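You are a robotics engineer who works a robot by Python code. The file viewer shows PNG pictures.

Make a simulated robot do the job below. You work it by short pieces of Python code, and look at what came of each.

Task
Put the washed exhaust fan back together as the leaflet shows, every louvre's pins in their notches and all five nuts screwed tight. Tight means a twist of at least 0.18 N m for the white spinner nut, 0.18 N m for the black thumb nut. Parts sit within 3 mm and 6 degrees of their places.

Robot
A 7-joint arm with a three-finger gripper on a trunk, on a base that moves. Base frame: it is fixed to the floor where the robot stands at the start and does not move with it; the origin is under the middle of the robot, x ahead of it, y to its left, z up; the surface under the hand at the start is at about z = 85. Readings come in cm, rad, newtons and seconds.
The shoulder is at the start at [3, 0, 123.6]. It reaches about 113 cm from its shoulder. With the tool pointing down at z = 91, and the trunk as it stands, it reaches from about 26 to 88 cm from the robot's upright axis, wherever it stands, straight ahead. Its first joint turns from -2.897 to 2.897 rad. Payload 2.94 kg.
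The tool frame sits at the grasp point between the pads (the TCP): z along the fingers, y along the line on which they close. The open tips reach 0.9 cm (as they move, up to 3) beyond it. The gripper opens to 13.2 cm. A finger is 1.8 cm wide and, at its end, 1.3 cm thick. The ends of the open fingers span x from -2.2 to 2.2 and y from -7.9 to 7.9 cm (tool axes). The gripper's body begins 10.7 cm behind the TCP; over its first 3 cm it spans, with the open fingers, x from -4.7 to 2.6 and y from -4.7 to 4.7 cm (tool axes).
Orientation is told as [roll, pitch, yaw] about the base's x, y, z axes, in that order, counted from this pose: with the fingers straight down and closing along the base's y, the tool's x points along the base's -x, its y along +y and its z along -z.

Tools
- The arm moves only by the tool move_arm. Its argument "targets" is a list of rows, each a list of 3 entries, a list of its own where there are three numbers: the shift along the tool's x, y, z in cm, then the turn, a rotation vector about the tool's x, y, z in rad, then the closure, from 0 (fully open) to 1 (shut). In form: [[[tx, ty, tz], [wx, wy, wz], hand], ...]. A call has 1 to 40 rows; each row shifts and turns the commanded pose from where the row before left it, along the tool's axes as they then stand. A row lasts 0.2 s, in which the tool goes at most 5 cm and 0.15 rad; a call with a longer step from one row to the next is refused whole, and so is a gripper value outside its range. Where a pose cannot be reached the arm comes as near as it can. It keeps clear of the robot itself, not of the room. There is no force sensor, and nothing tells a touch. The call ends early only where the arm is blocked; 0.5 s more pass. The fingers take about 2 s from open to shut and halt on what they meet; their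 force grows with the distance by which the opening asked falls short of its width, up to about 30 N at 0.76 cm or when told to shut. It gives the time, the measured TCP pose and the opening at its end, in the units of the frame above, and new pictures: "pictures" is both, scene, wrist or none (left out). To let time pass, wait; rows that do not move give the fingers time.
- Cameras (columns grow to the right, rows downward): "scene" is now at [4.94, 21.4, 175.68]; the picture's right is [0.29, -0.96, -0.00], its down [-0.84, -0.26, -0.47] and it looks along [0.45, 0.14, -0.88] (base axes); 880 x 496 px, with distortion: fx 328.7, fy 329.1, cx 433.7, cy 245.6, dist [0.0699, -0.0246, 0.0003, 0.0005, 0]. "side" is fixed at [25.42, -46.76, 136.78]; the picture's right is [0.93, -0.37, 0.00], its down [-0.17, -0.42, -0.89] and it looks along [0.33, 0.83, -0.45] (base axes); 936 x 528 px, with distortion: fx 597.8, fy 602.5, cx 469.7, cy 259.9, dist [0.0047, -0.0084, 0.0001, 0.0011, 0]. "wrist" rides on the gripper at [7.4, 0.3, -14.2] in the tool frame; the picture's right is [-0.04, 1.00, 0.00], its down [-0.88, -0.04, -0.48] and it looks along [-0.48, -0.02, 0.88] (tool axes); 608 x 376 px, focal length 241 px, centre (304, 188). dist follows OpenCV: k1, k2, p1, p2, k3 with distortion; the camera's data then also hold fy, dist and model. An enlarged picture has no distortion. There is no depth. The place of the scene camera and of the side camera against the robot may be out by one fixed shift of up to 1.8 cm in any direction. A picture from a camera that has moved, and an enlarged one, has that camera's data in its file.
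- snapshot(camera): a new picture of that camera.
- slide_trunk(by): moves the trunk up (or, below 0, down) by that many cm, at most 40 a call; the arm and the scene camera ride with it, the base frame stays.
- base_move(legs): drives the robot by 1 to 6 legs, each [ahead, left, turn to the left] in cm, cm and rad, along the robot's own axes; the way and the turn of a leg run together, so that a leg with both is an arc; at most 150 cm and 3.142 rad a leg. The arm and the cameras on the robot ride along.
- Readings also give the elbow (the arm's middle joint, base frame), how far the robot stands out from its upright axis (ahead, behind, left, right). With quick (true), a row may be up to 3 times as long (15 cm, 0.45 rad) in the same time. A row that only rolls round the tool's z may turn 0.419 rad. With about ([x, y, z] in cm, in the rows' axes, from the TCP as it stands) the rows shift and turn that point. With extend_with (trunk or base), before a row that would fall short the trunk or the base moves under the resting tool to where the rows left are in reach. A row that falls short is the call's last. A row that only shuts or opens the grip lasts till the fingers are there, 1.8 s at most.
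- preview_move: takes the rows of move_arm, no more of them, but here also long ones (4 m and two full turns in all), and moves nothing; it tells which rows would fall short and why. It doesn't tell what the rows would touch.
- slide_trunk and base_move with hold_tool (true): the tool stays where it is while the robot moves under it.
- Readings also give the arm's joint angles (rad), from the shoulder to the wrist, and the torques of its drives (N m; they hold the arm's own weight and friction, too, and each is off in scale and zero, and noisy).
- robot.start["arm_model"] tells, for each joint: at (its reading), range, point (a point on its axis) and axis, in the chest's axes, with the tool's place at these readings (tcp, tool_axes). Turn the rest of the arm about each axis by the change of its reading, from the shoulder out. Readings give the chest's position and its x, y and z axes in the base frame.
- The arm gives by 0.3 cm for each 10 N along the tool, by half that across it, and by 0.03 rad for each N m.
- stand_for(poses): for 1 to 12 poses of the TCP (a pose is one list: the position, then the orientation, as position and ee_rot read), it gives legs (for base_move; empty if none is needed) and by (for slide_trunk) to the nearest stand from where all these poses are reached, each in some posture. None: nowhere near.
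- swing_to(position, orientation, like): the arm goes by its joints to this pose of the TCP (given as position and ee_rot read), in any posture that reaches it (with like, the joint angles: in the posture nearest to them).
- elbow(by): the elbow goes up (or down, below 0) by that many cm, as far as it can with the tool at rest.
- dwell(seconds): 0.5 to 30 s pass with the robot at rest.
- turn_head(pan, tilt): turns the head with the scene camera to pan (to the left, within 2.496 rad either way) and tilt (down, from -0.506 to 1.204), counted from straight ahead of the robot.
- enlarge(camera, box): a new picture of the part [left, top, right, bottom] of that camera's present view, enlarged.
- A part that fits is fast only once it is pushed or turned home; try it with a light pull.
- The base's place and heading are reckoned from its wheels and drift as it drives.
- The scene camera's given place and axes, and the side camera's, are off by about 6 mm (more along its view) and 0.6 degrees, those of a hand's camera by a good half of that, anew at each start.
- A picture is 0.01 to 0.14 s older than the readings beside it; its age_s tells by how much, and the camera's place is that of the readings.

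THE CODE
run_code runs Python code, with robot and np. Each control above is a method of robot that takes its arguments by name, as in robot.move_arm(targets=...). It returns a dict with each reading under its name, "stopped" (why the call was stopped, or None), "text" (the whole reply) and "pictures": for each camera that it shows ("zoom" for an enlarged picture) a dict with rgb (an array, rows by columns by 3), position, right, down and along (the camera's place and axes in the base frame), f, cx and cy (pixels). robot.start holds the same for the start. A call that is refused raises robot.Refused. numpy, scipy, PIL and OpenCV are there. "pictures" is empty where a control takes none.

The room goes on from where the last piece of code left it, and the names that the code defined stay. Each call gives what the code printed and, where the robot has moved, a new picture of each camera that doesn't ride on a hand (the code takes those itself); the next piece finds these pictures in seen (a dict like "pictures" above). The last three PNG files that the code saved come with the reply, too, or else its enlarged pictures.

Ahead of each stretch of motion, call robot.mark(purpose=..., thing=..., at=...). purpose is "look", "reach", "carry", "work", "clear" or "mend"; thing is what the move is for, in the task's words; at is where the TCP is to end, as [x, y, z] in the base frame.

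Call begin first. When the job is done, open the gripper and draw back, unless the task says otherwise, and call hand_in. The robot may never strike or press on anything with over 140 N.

Request:
begin()

```text
The code runs in /workdir/runs/start0.
time_s: 0.0
position: [49.84, 0.84, 113.08]
ee_rot: [-0.001, 0.001, 0.001]
finger_gap: 13.2
joint angles: [-0.016, 0.024, 0.375, 1.911, 0.0, 0.829, 0.016]
joint torques: [0.99, -17.18, -20.01, -12.32, -0.03, -0.13, 0.05]
elbow: [16.1, 0.12, 164.87]
trunk travel left (down, up): [-30.0, 24.0]
robot x, y, heading: [-0.33, 0.25, 0.005]
stands out: [55.1, 27.0, 29.6, 27.0]
chest position: [0.4, 0.27, 123.51]
chest axes: [[1.0, 0.0, -0.0036], [0.0, 1.0, -0.001], [0.0036, 0.001, 1.0]]
head pan, tilt: [0.295, 1.072]
at 0 s; pictures: scene, side
```

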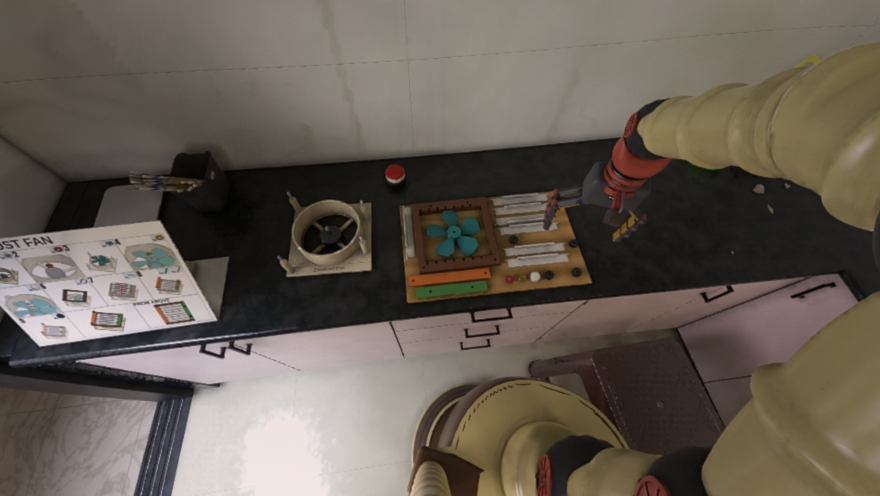

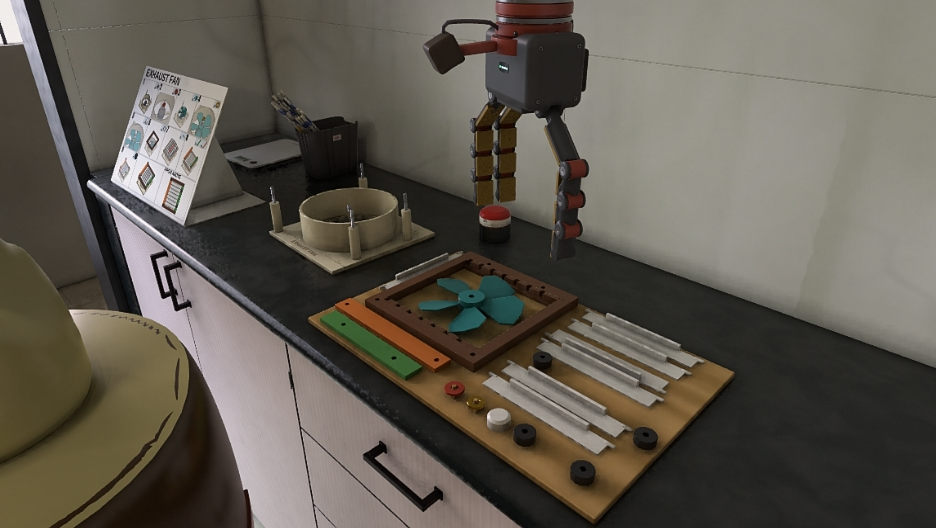

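```python
import numpy as np, cv2, json
from PIL import Image
print(robot.start.keys())
print(robot.start["arm_model"])
print({k:(v if k!='rgb' else v.shape) for k,v in robot.start['pictures']['scene'].items()})
def save(p,name):
    Image.fromarray(p['rgb']).save(name)
r=robot.enlarge(camera='scene',box=[0,205,230,355]); save(r['pictures']['zoom'],'a.png'); print(r['text'])
r=robot.enlarge(camera='side',box=[100,55,240,235]); save(r['pictures']['zoom'],'b.png')
r=robot.enlarge(camera='scene',box=[390,180,600,310]); save(r['pictures']['zoom'],'c.png')
```

```text
dict_keys(['stopped', 'text', 'time_s', 'position', 'ee_rot', 'finger_gap', 'joint angles', 'joint torques', 'elbow', 'trunk travel left (down, up)', 'robot x, y, heading', 'stands out', 'chest position', 'chest axes', 'head pan, tilt', 'pictures', 'arm_model'])
{'at': [-0.01501, 0.02461, 0.37472, 1.91148, 0.0, 0.82833, 0.01501], 'range': [[-2.86234, 2.86234], [-1.46608, 2.05949], [-0.45379, 1.65806], [0.03491, 2.56563], [-2.86234, 2.86234], [-2.00713, 2.00713], [-3.00197, 3.00197]], 'point': [[2.62, -0.11, -17.68], [2.55, -0.13, 0.12], [3.02, -0.14, 22.47], [15.48, 0.03, 41.5], [28.05, 0.22, 35.71], [48.85, 0.55, 16.85], [48.89, 0.56, 9.85]], 'axis': [[0.0036, 0.001, -1.0], [-0.0151, 0.9999, 0.001], [-0.0151, 0.9999, 0.001], [-0.0151, 0.9999, 0.001], [0.7408, 0.0118, -0.6717], [-0.0151, 0.9999, 0.0009], [0.0061, 0.001, -1.0]], 'slides': [False, False, False, False, False, False, False], 'tcp': [49.01, 0.58, -9.94], 'tool_axes': [[-1.0, -0.0001, -0.0061], [-0.0001, 1.0, 0.001], [0.0061, 0.001, -1.0]]}
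{'position': array([  4.94,  21.4 , 175.68]), 'right': array([ 2.905e-01, -9.569e-01, -1.000e-04]), 'down': array([-0.8421, -0.2556, -0.4748]), 'along': array([ 0.4543,  0.138 , -0.8801]), 'f': 328.7, 'cx': 433.7, 'cy': 245.6, 'fy': 329.1, 'dist': array([ 0.0699, -0.0246,  0.0003,  0.0005,  0.    ]), 'model': 'radial', 'age_s': 0.099, 'rgb': (496, 880, 3)}
3.41 times; it has an f, cx and cy of its own
at 0 s; pictures: a.png, b.png, c.png
```

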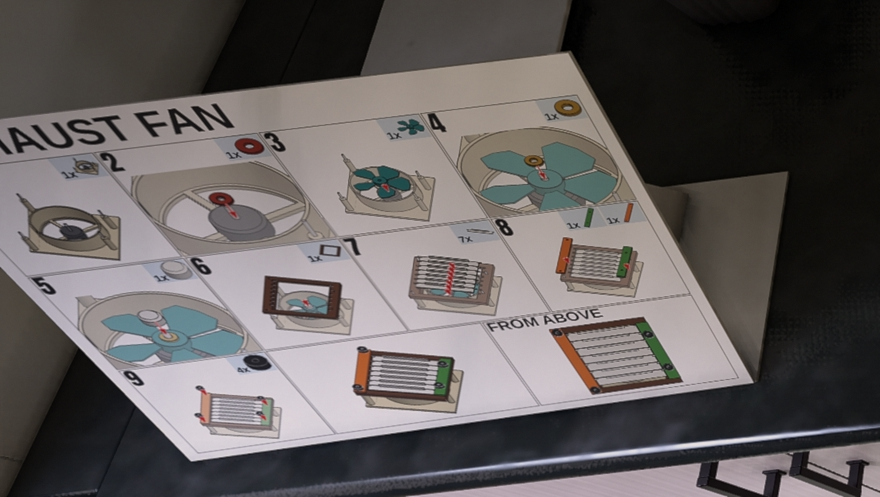

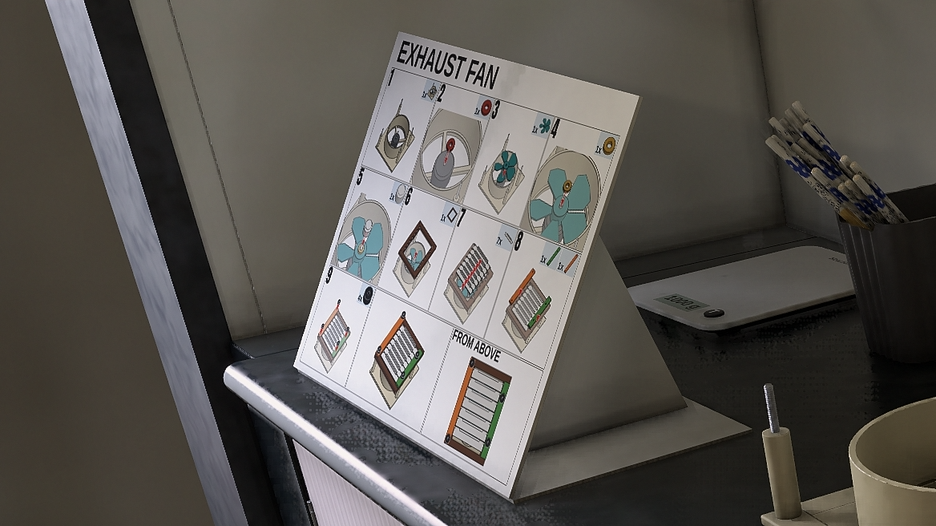

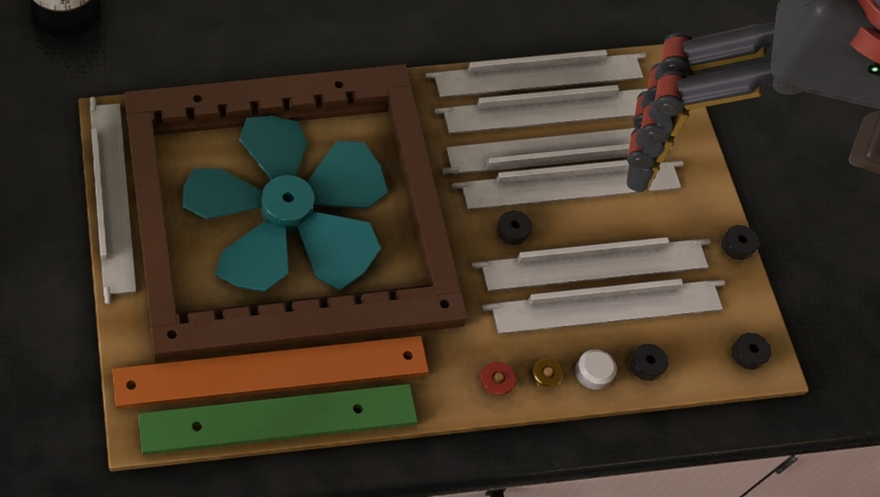

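```python
def zoom(cam,box,name):
    r=robot.enlarge(camera=cam,box=box); p=r['pictures']['zoom']; save(p,name); return p
zoom('scene',[0,235,110,297],'a.png')
zoom('scene',[70,228,180,290],'b.png')
zoom('scene',[60,280,215,345],'c.png')
```

```text
at 0 s; pictures: a.png, b.png, c.png
```

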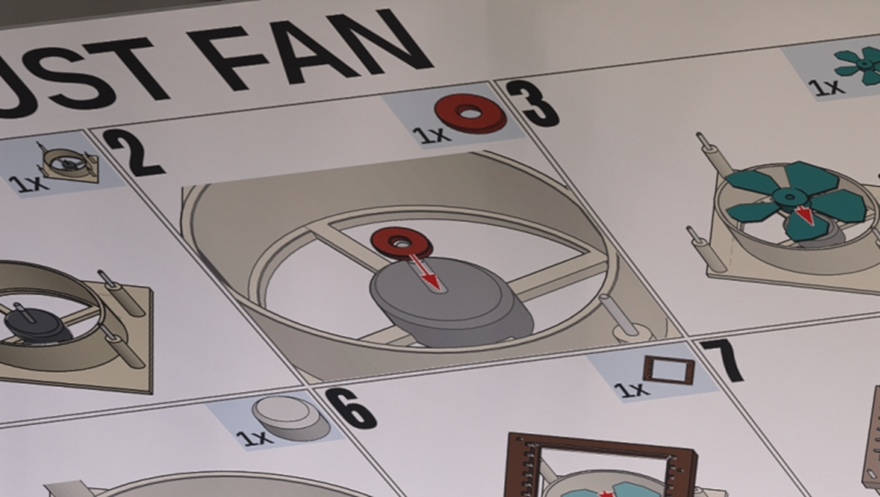

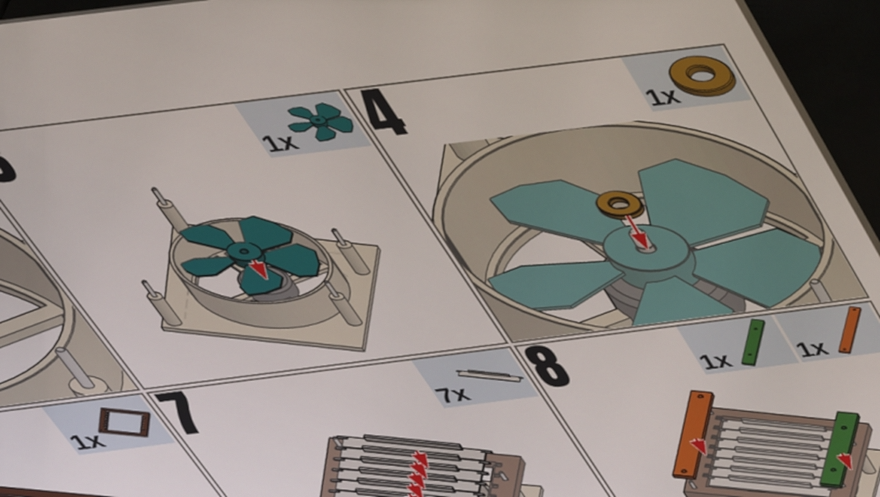

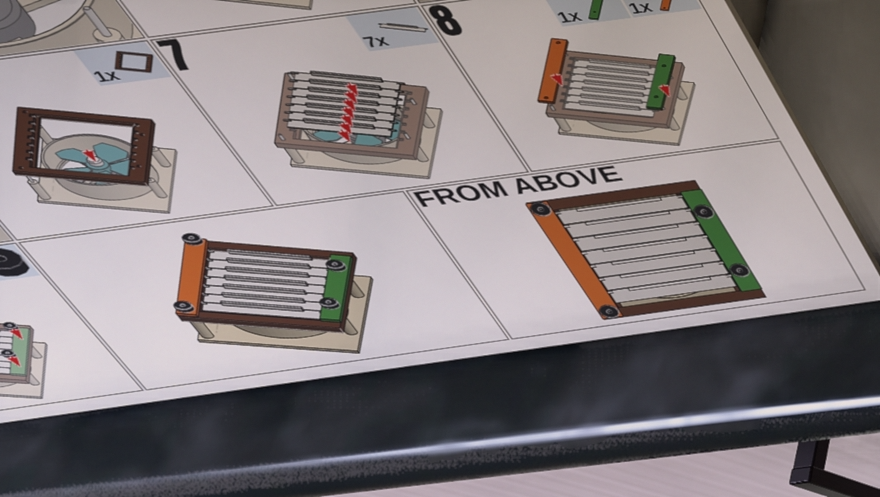

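```python
zH=zoom('scene',[255,185,405,285],'a.png')
zHs=zoom('side',[255,155,445,280],'b.png')
zFs=zoom('side',[340,240,600,390],'c.png')
```

```text
at 0 s; pictures: a.png, b.png, c.png
```

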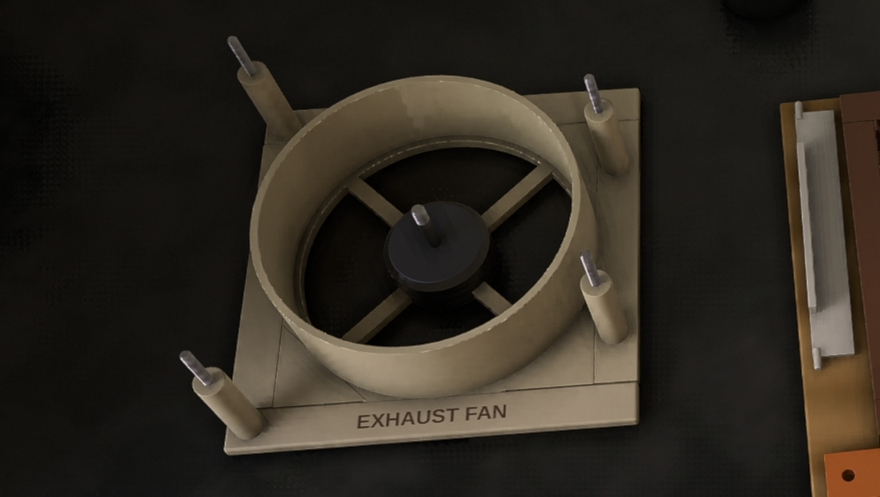

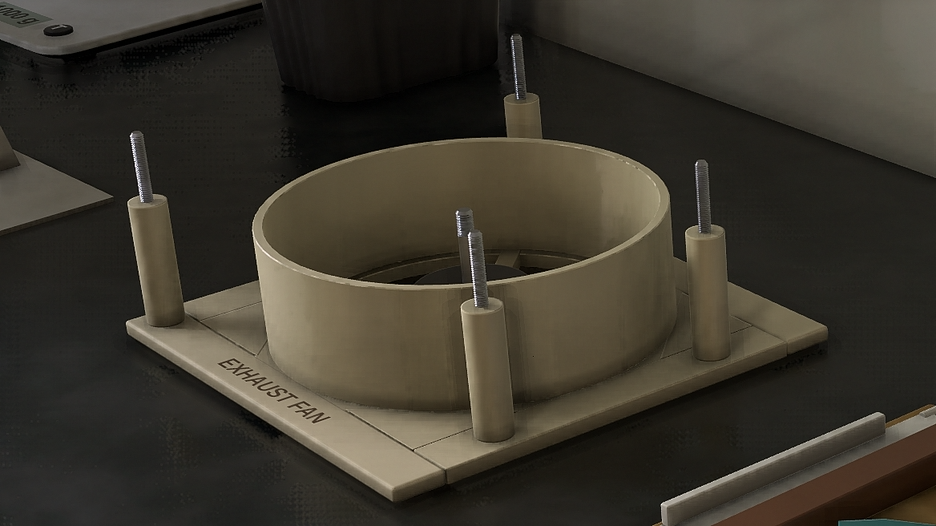

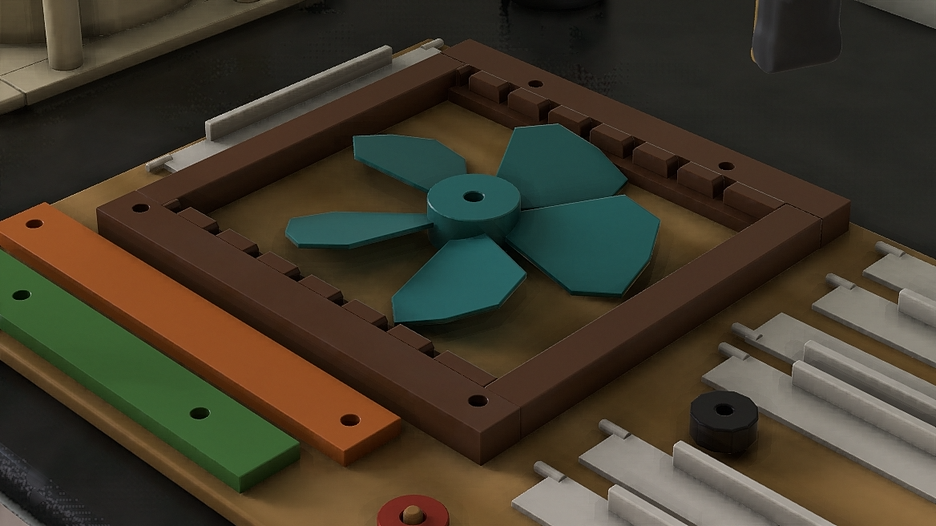

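```python
zLs=zoom('side',[470,300,720,470],'a.png')
zNs=zoom('side',[430,365,570,455],'b.png')
zNs2=zoom('scene',[490,235,590,295],'c.png')
```

```text
at 0 s; pictures: a.png, b.png, c.png
```

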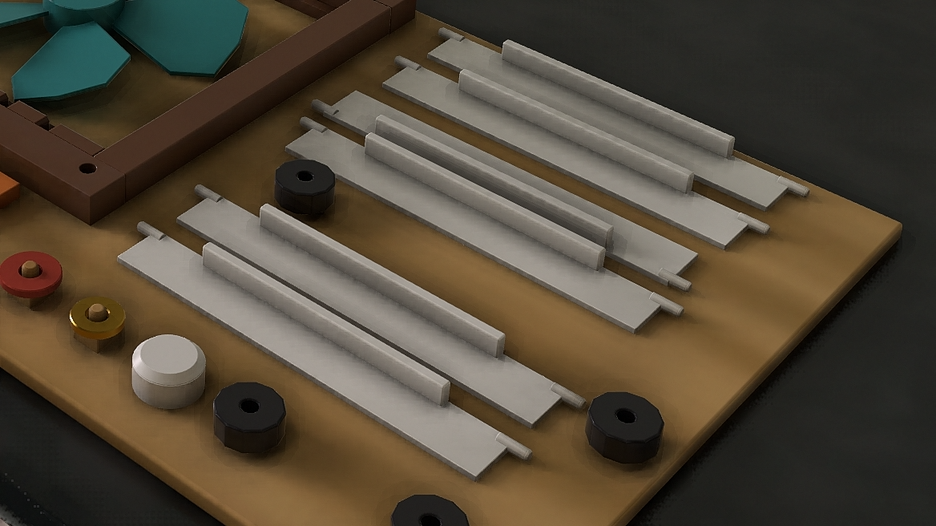

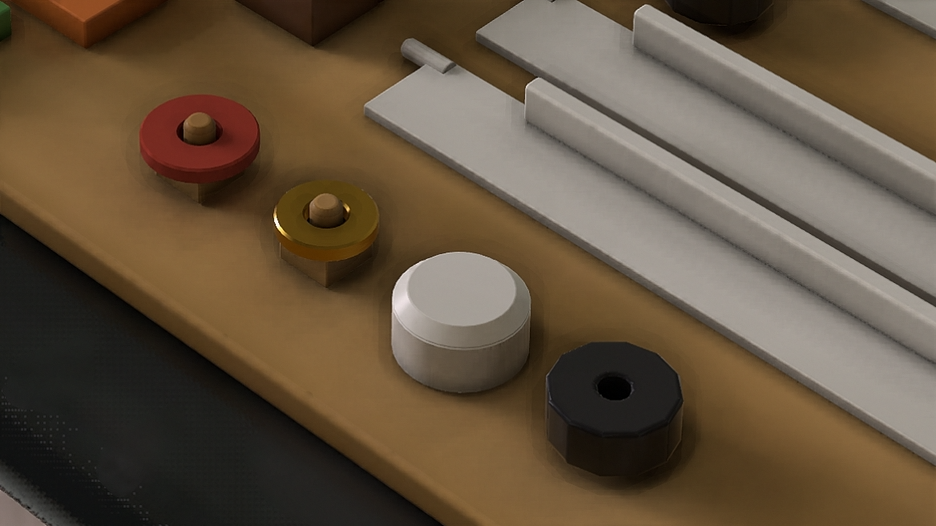

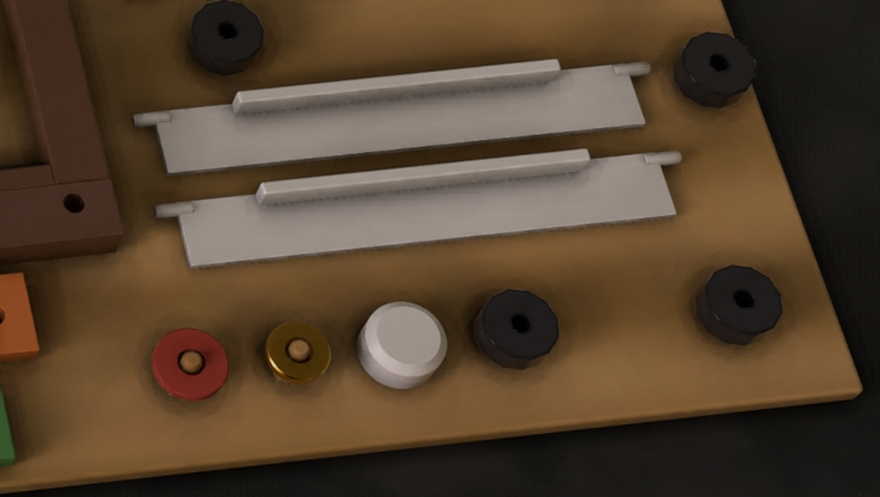

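```python
zoom('scene',[100,268,165,305],'a.png')
zoom('scene',[140,292,205,329],'b.png')
r=robot.snapshot(camera='wrist'); w0=r['pictures']['wrist']; save(w0,'c.png'); print({k:v for k,v in w0.items() if k!='rgb'})
```

```text
{'position': array([ 42.36,   1.17, 127.37]), 'right': array([ 4.350e-02,  9.991e-01, -5.000e-04]), 'down': array([ 0.8793, -0.038 ,  0.4747]), 'along': array([ 0.4742, -0.021 , -0.8801]), 'f': 240.7, 'cx': 304.0, 'cy': 188.0, 'age_s': 0.093}
at 0 s; pictures: a.png, b.png, c.png
```

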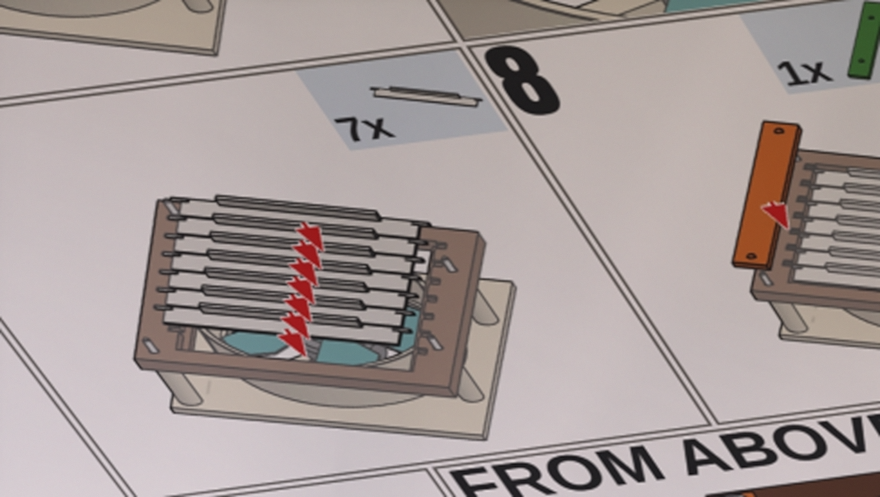

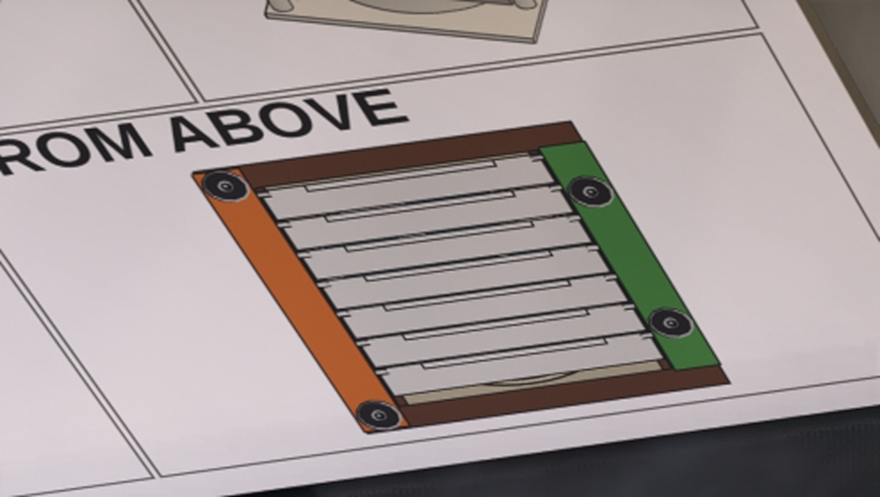

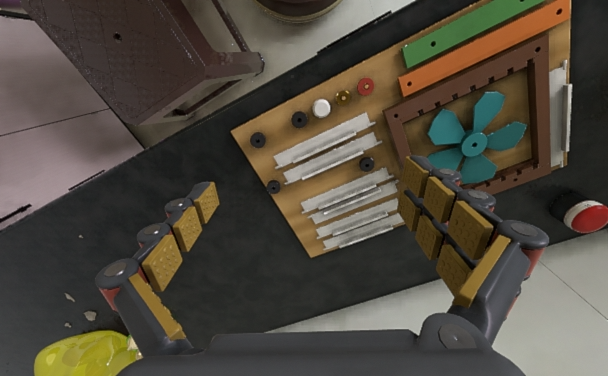

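```python
import os, pickle
from scipy.spatial.transform import Rotation as Rot
from scipy.optimize import least_squares
def ray(p,u,v):
    fy=p.get('fy',p['f'])
    if 'dist' in p and p['dist'] is not None and np.any(p['dist']):
        K=np.array([[p['f'],0,p['cx']],[0,fy,p['cy']],[0,0,1.]])
        x,y=cv2.undistortPoints(np.array([[[u,v]]],float),K,np.array(p['dist'],float)).ravel()
    else:
        x=(u-p['cx'])/p['f']; y=(v-p['cy'])/fy
    d=x*p['right']+y*p['down']+p['along']
    return np.array(p['position'],float), d/np.linalg.norm(d)
def onz(p,u,v,z):
    o,d=ray(p,u,v); return o+d*(z-o[2])/d[2]
def tri(*obs):
    A=np.zeros((3,3)); b=np.zeros(3); rs=[ray(*o) for o in obs]
    for o,d in rs:
        M=np.eye(3)-np.outer(d,d); A+=M; b+=M@o
    X=np.linalg.solve(A,b)
    return X,[np.linalg.norm(np.cross(X-o,d)) for o,d in rs]
np.set_printoptions(precision=3,suppress=True,linewidth=150)
print({k:v for k,v in zH.items() if k!='rgb'})
print({k:v for k,v in zHs.items() if k!='rgb'})
for n,a,b in [('FL',(184,354),(137,133)),('BL',(232,39),(516,36)),('BR',(588,77),(701,162)),('FR',(585,256),(475,234)),('shaft',(418,209),(464,212)),
  ('plateFR',(638,417),(394,487)),('plateBR',(639,89),(828,328)),('plateFL',(225,449),(127,322))]:
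    print(n,*tri((zH,*a),(zHs,*b)))
for n,a,b in [('red',(191,361),(200,120)),('brass',(299,349),(326,202)),('white',(404,338),(462,287)),('blk',(520,323),(613,385))]:
    print(n,*tri((zNs2,*a),(zNs,*b)))
```

```text
{'position': array([  4.94,  21.4 , 175.68]), 'right': array([ 0.29 , -0.957, -0.   ]), 'down': array([-0.842, -0.256, -0.475]), 'along': array([ 0.454,  0.138, -0.88 ]), 'f': 1641.0, 'cx': 950.0, 'cy': 301.1, 'age_s': 0.099}
{'position': array([ 25.42, -46.76, 136.78]), 'right': array([ 0.928, -0.372,  0.   ]), 'down': array([-0.169, -0.422, -0.891]), 'along': array([ 0.331,  0.827, -0.454]), 'f': 2531.9, 'cx': 975.2, 'cy': 441.0, 'age_s': 0.086}
FL [30.869 72.96  95.512] [np.float64(0.16745295947315977), np.float64(0.16745295947314495)]
BL [50.754 80.895 95.517] [np.float64(0.17939120086944482), np.float64(0.1793912008694472)]
BR [54.395 59.081 95.622] [np.float64(0.13451831879915008), np.float64(0.13451831879916673)]
FR [42.987 54.454 95.55 ] [np.float64(0.09582937249139123), np.float64(0.09582937249137788)]
shaft [44.795 66.847 91.737] [np.float64(0.19452027032251154), np.float64(0.1945202703225111)]
plateFR [38.026 50.97  86.066] [np.float64(0.21023677453729833), np.float64(0.21023677453729908)]
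plateBR [60.569 60.055 85.822] [np.float64(0.11567787908348655), np.float64(0.11567787908348716)]
plateFL [29.097 73.758 85.715] [np.float64(0.214430797013402), np.float64(0.21443079701340753)]
red [46.55  11.256 87.222] [np.float64(0.04035609024530674), np.float64(0.04035609024531102)]
brass [48.1    7.73  87.196] [np.float64(0.043314897016536014), np.float64(0.04331489701654191)]
white [49.671  4.269 87.132] [np.float64(0.008631855294678479), np.float64(0.008631855294689116)]
blk [51.311  0.483 87.216] [np.float64(0.05245114717913896), np.float64(0.05245114717912572)]
at 0 s; pictures: none, as the robot has not moved
```

```python
zG=zoom('side',[400,80,680,270],'a.png')
zoom('scene',[0,280,75,322],'b.png')
zoom('side',[105,115,175,195],'c.png')
sc0=robot.start['pictures']['scene']; sd0=robot.start['pictures']['side']
for uv in [(15,362),(390,318),(590,297),(835,270)]:
    print('edge',onz(sc0,*uv,85))
for uv in [(406,303),(591,283),(400,206),(560,192)]:
    print('tray',onz(sc0,*uv,85.5))
for uv in [(212,357),(492,318),(718,299)]:
    print('handle',onz(sc0,*uv,76))
for uv in [(594,350),(680,335),(725,425)]:
    print('stool',onz(sc0,*uv,25), onz(sc0,*uv,45))
for uv in [(40,346),(217,320),(228,258),(395,175)]:
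    print('leaflet',onz(sc0,*uv,85))
```

```text
edge [-11.006 127.402  85.   ]
edge [26.265 40.632 85.   ]
edge [ 48.785 -11.803  85.   ]
edge [ 77.655 -76.984  85.   ]
tray [31.487 37.698 85.5  ]
tray [ 52.964 -11.588  85.5  ]
tray [62.544 50.619 85.5  ]
tray [83.518  0.724 85.5  ]
handle [ 3.725 86.914 76.   ]
handle [37.492 12.624 76.   ]
handle [ 63.932 -51.571  76.   ]
stool [ 53.534 -37.019  25.   ] [ 47.084 -29.265  45.   ]
stool [ 71.465 -71.941  25.   ] [ 62.635 -59.552  45.   ]
stool [ 39.916 -86.216  25.   ] [ 35.274 -71.932  45.   ]
leaflet [ -5.958 124.498  85.   ]
leaflet [12.522 85.553 85.   ]
leaflet [29.741 93.6   85.   ]
leaflet [74.841 56.909 85.   ]
at 0 s; pictures: a.png, b.png, c.png
```

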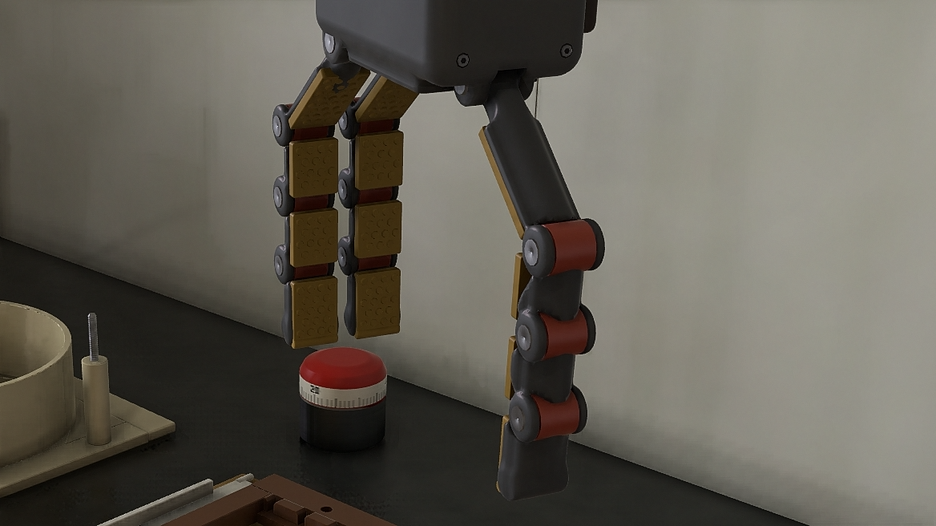

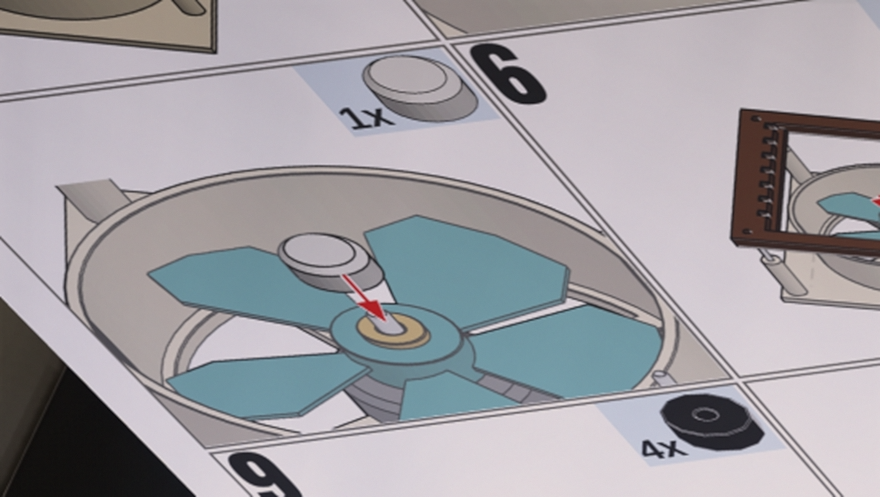

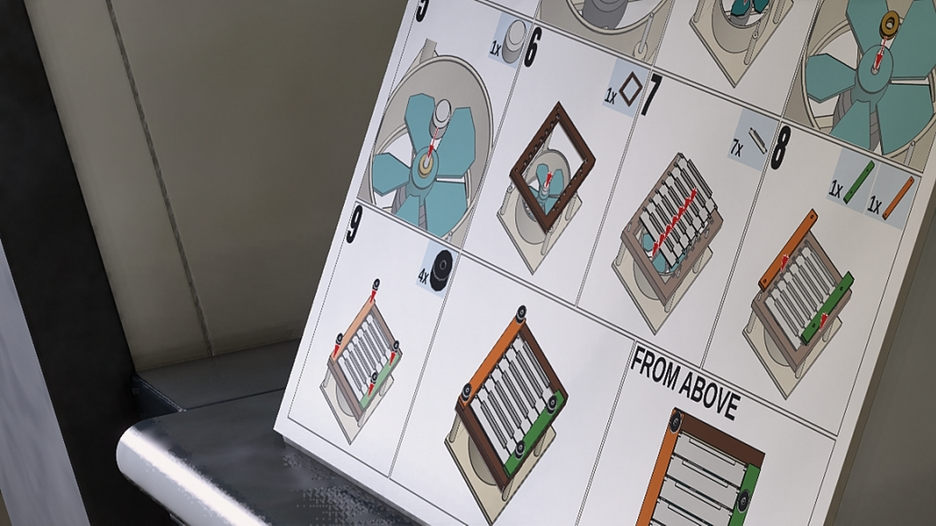

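```python
import time
r=robot.snapshot(camera='wrist'); print(r['text']); print(r.keys())
t=time.time(); r=robot.enlarge(camera='wrist',box=[300,70,401,133]); print(time.time()-t); p=r['pictures']['zoom']; print(r['text'],p['rgb'].shape,{k:v for k,v in p.items() if k!='rgb'})
save(p,'a.png')
for k in ('position','right','down','along'): print(repr(p[k].tolist()))
print(os.listdir('.'))
```

```text
taken
dict_keys(['stopped', 'text', 'taken', 'pictures'])
0.5138263702392578
5.97 times; it has an f, cx and cy of its own (376, 608, 3) {'position': array([ 42.36,   1.17, 127.37]), 'right': array([ 0.043,  0.999, -0.001]), 'down': array([ 0.879, -0.038,  0.475]), 'along': array([ 0.474, -0.021, -0.88 ]), 'f': 1436.8, 'cx': 26.5, 'cy': 704.3, 'age_s': 0.093}
[42.36, 1.17, 127.37]
[0.0435, 0.9991, -0.0005]
[0.8793, -0.038, 0.4747]
[0.4742, -0.021, -0.8801]
['now.json', '.link', '.new', 'a.png', '.mark', 'c.png', '.shown', 'printed.txt', 'pics', 'b.png']
at 0 s; pictures: a.png
```

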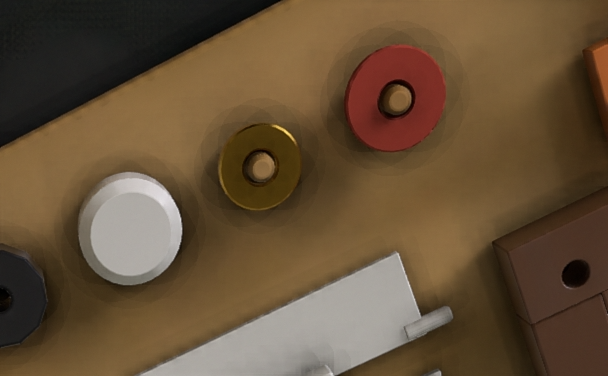

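```python
SZ={'wrist':(608,376),'scene':(880,496),'side':(936,528)}
def mosaic(cam,box,zm=6.0):
    W,H=SZ[cam]; tw,th=W/zm,H/zm
    l,t,r_,b=box
    l=max(l,0);t=max(t,0);r_=min(r_,W);b=min(b,H)
    nx=max(1,int(np.ceil((r_-l-tw)/(tw*0.9)-1e-6))+1); ny=max(1,int(np.ceil((b-t-th)/(th*0.9)-1e-6))+1)
    xs=np.linspace(l,r_-tw,nx) if nx>1 else [np.clip((l+r_-tw)/2,0,W-tw)]
    ys=np.linspace(t,b-th,ny) if ny>1 else [np.clip((t+b-th)/2,0,H-th)]
    ps=[]
    for y in ys:
        for x in xs:
            ps.append(robot.enlarge(camera=cam,box=[float(max(x,0)),float(max(y,0)),float(min(x+tw,W)),float(min(y+th,H))])['pictures']['zoom'])
    if len(ps)==1:
        q=dict(ps[0]); q['cam']=cam; return q
    f=ps[0]['f']
    x0=min((0-p['cx'])*f/p['f'] for p in ps); x1=max((p['rgb'].shape[1]-p['cx'])*f/p['f'] for p in ps)
    y0=min((0-p['cy'])*f/p['f'] for p in ps); y1=max((p['rgb'].shape[0]-p['cy'])*f/p['f'] for p in ps)
    Wm,Hm=int(x1-x0),int(y1-y0); acc=np.zeros((Hm,Wm,3),np.float32); ws=np.zeros((Hm,Wm),np.float32)
    for p in ps:
        s=f/p['f']; h,w=p['rgb'].shape[:2]
        M=np.array([[s,0,-x0-s*p['cx']+0.5*(s-1)],[0,s,-y0-s*p['cy']+0.5*(s-1)]])
        wt=np.minimum(np.minimum(np.arange(w),np.arange(w)[::-1])[None,:],np.minimum(np.arange(h),np.arange(h)[::-1])[:,None]).astype(np.float32)+0.01
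        wi=cv2.warpAffine(wt,M,(Wm,Hm)); im=cv2.warpAffine(p['rgb'].astype(np.float32),M,(Wm,Hm),flags=cv2.INTER_CUBIC,borderMode=cv2.BORDER_REPLICATE)
        acc+=im*wi[...,None]; ws+=wi
    q={k:ps[0][k] for k in ('position','right','down','along')}
    q.update(rgb=np.clip(acc/np.maximum(ws,1e-6)[...,None],0,255).astype(np.uint8),f=f,cx=-x0,cy=-y0,cam=cam)
    return q
P={}
t=time.time()
P['w0']=mosaic('wrist',[225,0,580,262])
P['s0']=mosaic('side',[260,155,740,525])
P['c0']=mosaic('scene',[270,180,600,310])
print(time.time()-t,[P[k]['rgb'].shape for k in P])
save(P['w0'],'a.png'); save(P['s0'],'b.png'); save(P['c0'],'c.png')
```

```text
56.03522992134094 [(1571, 2129, 3), (2203, 2875, 3), (781, 1970, 3)]
at 0 s; pictures: c.png
```

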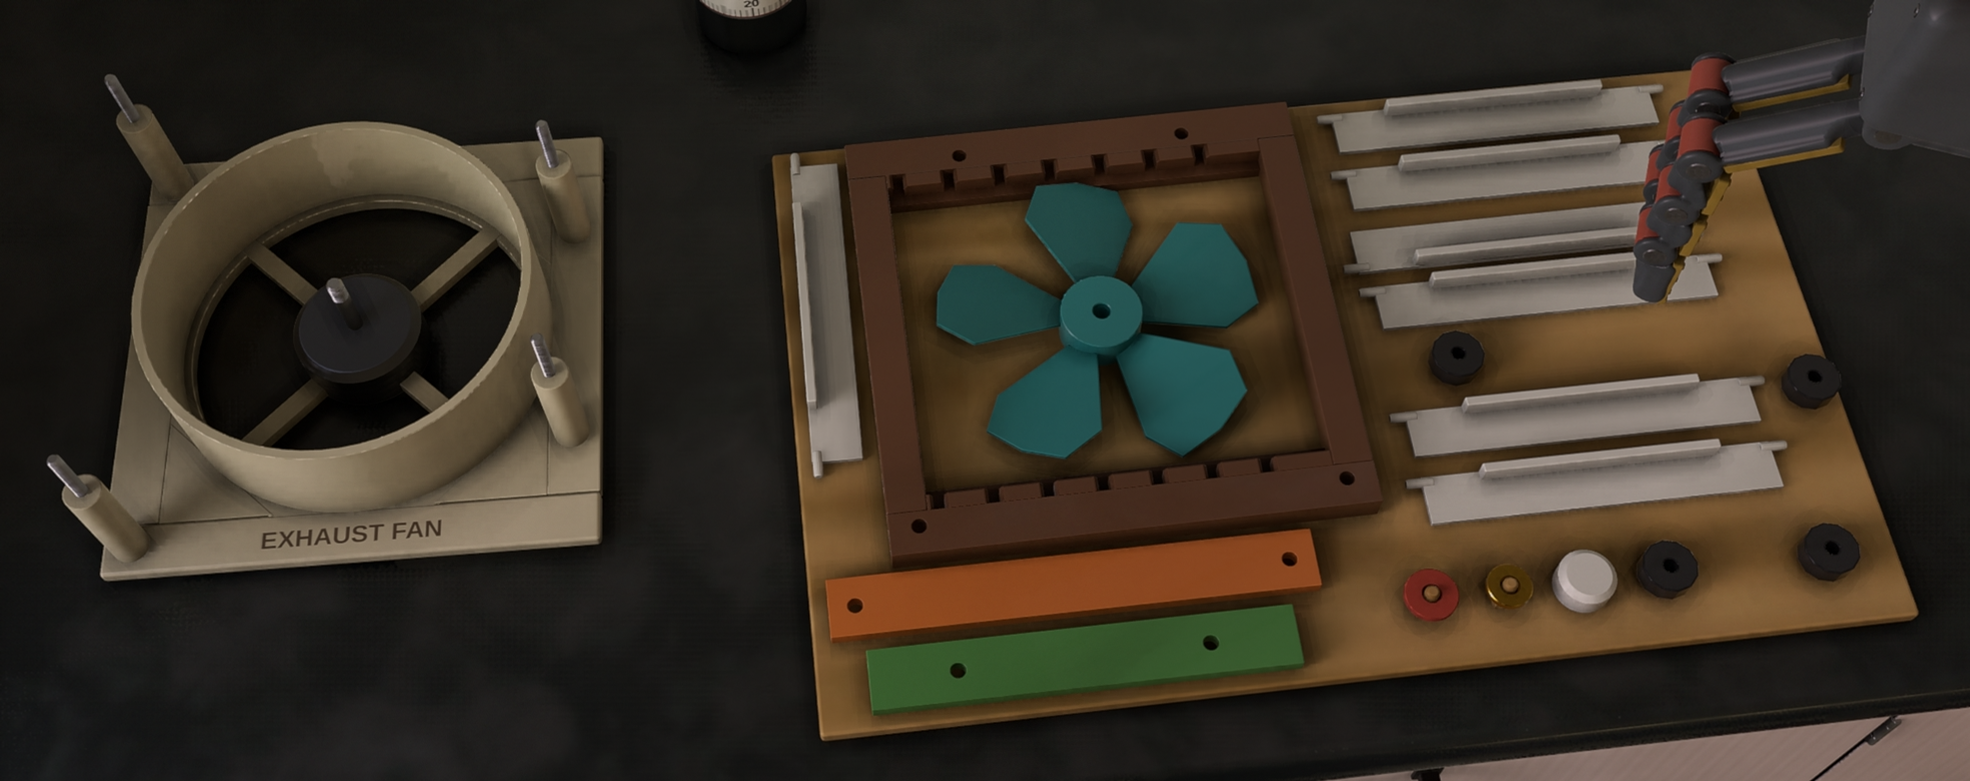

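View /workdir/runs/start0/a.png

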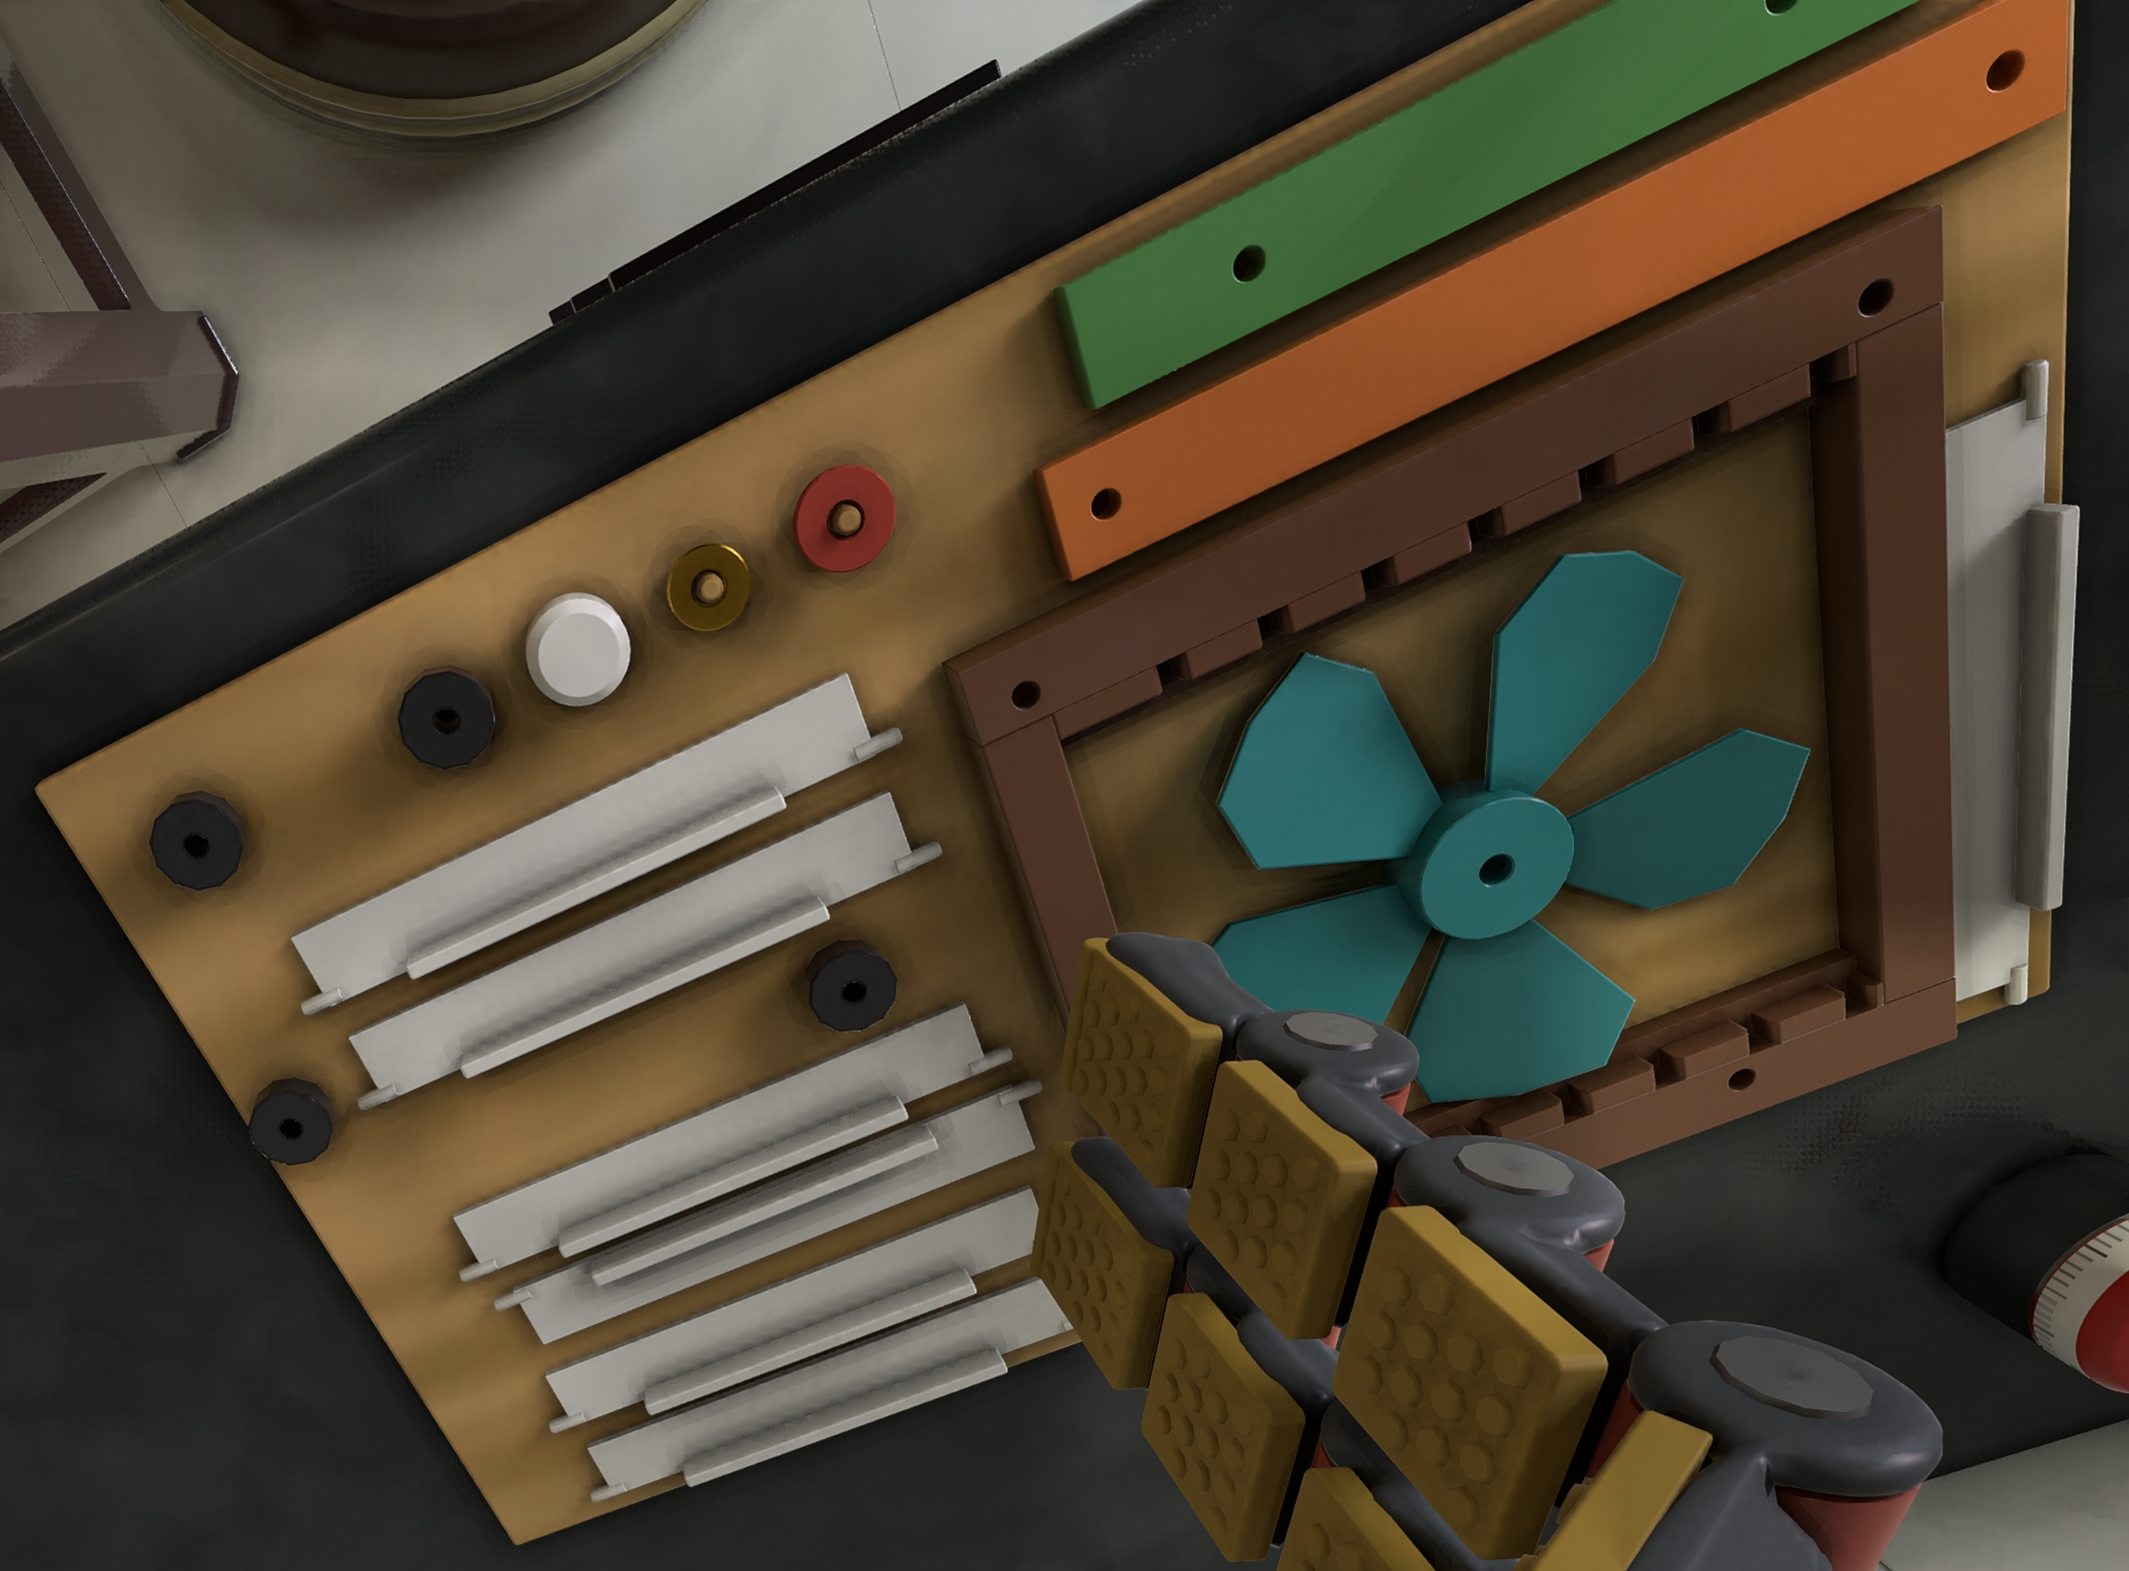

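```python
def crop(p,box):
    l,t,r_,b=[int(v) for v in box]; l=max(l,0); t=max(t,0)
    q=dict(p); q['rgb']=p['rgb'][t:b,l:r_].copy(); q['cx']=p['cx']-l; q['cy']=p['cy']-t; return q
P['s0a']=crop(P['s0'],[0,0,1950,1400]); P['s0b']=crop(P['s0'],[1000,850,2875,2203])
save(P['s0a'],'a.png'); save(P['s0b'],'b.png')
```

```text
at 0 s; pictures: a.png, b.png
```

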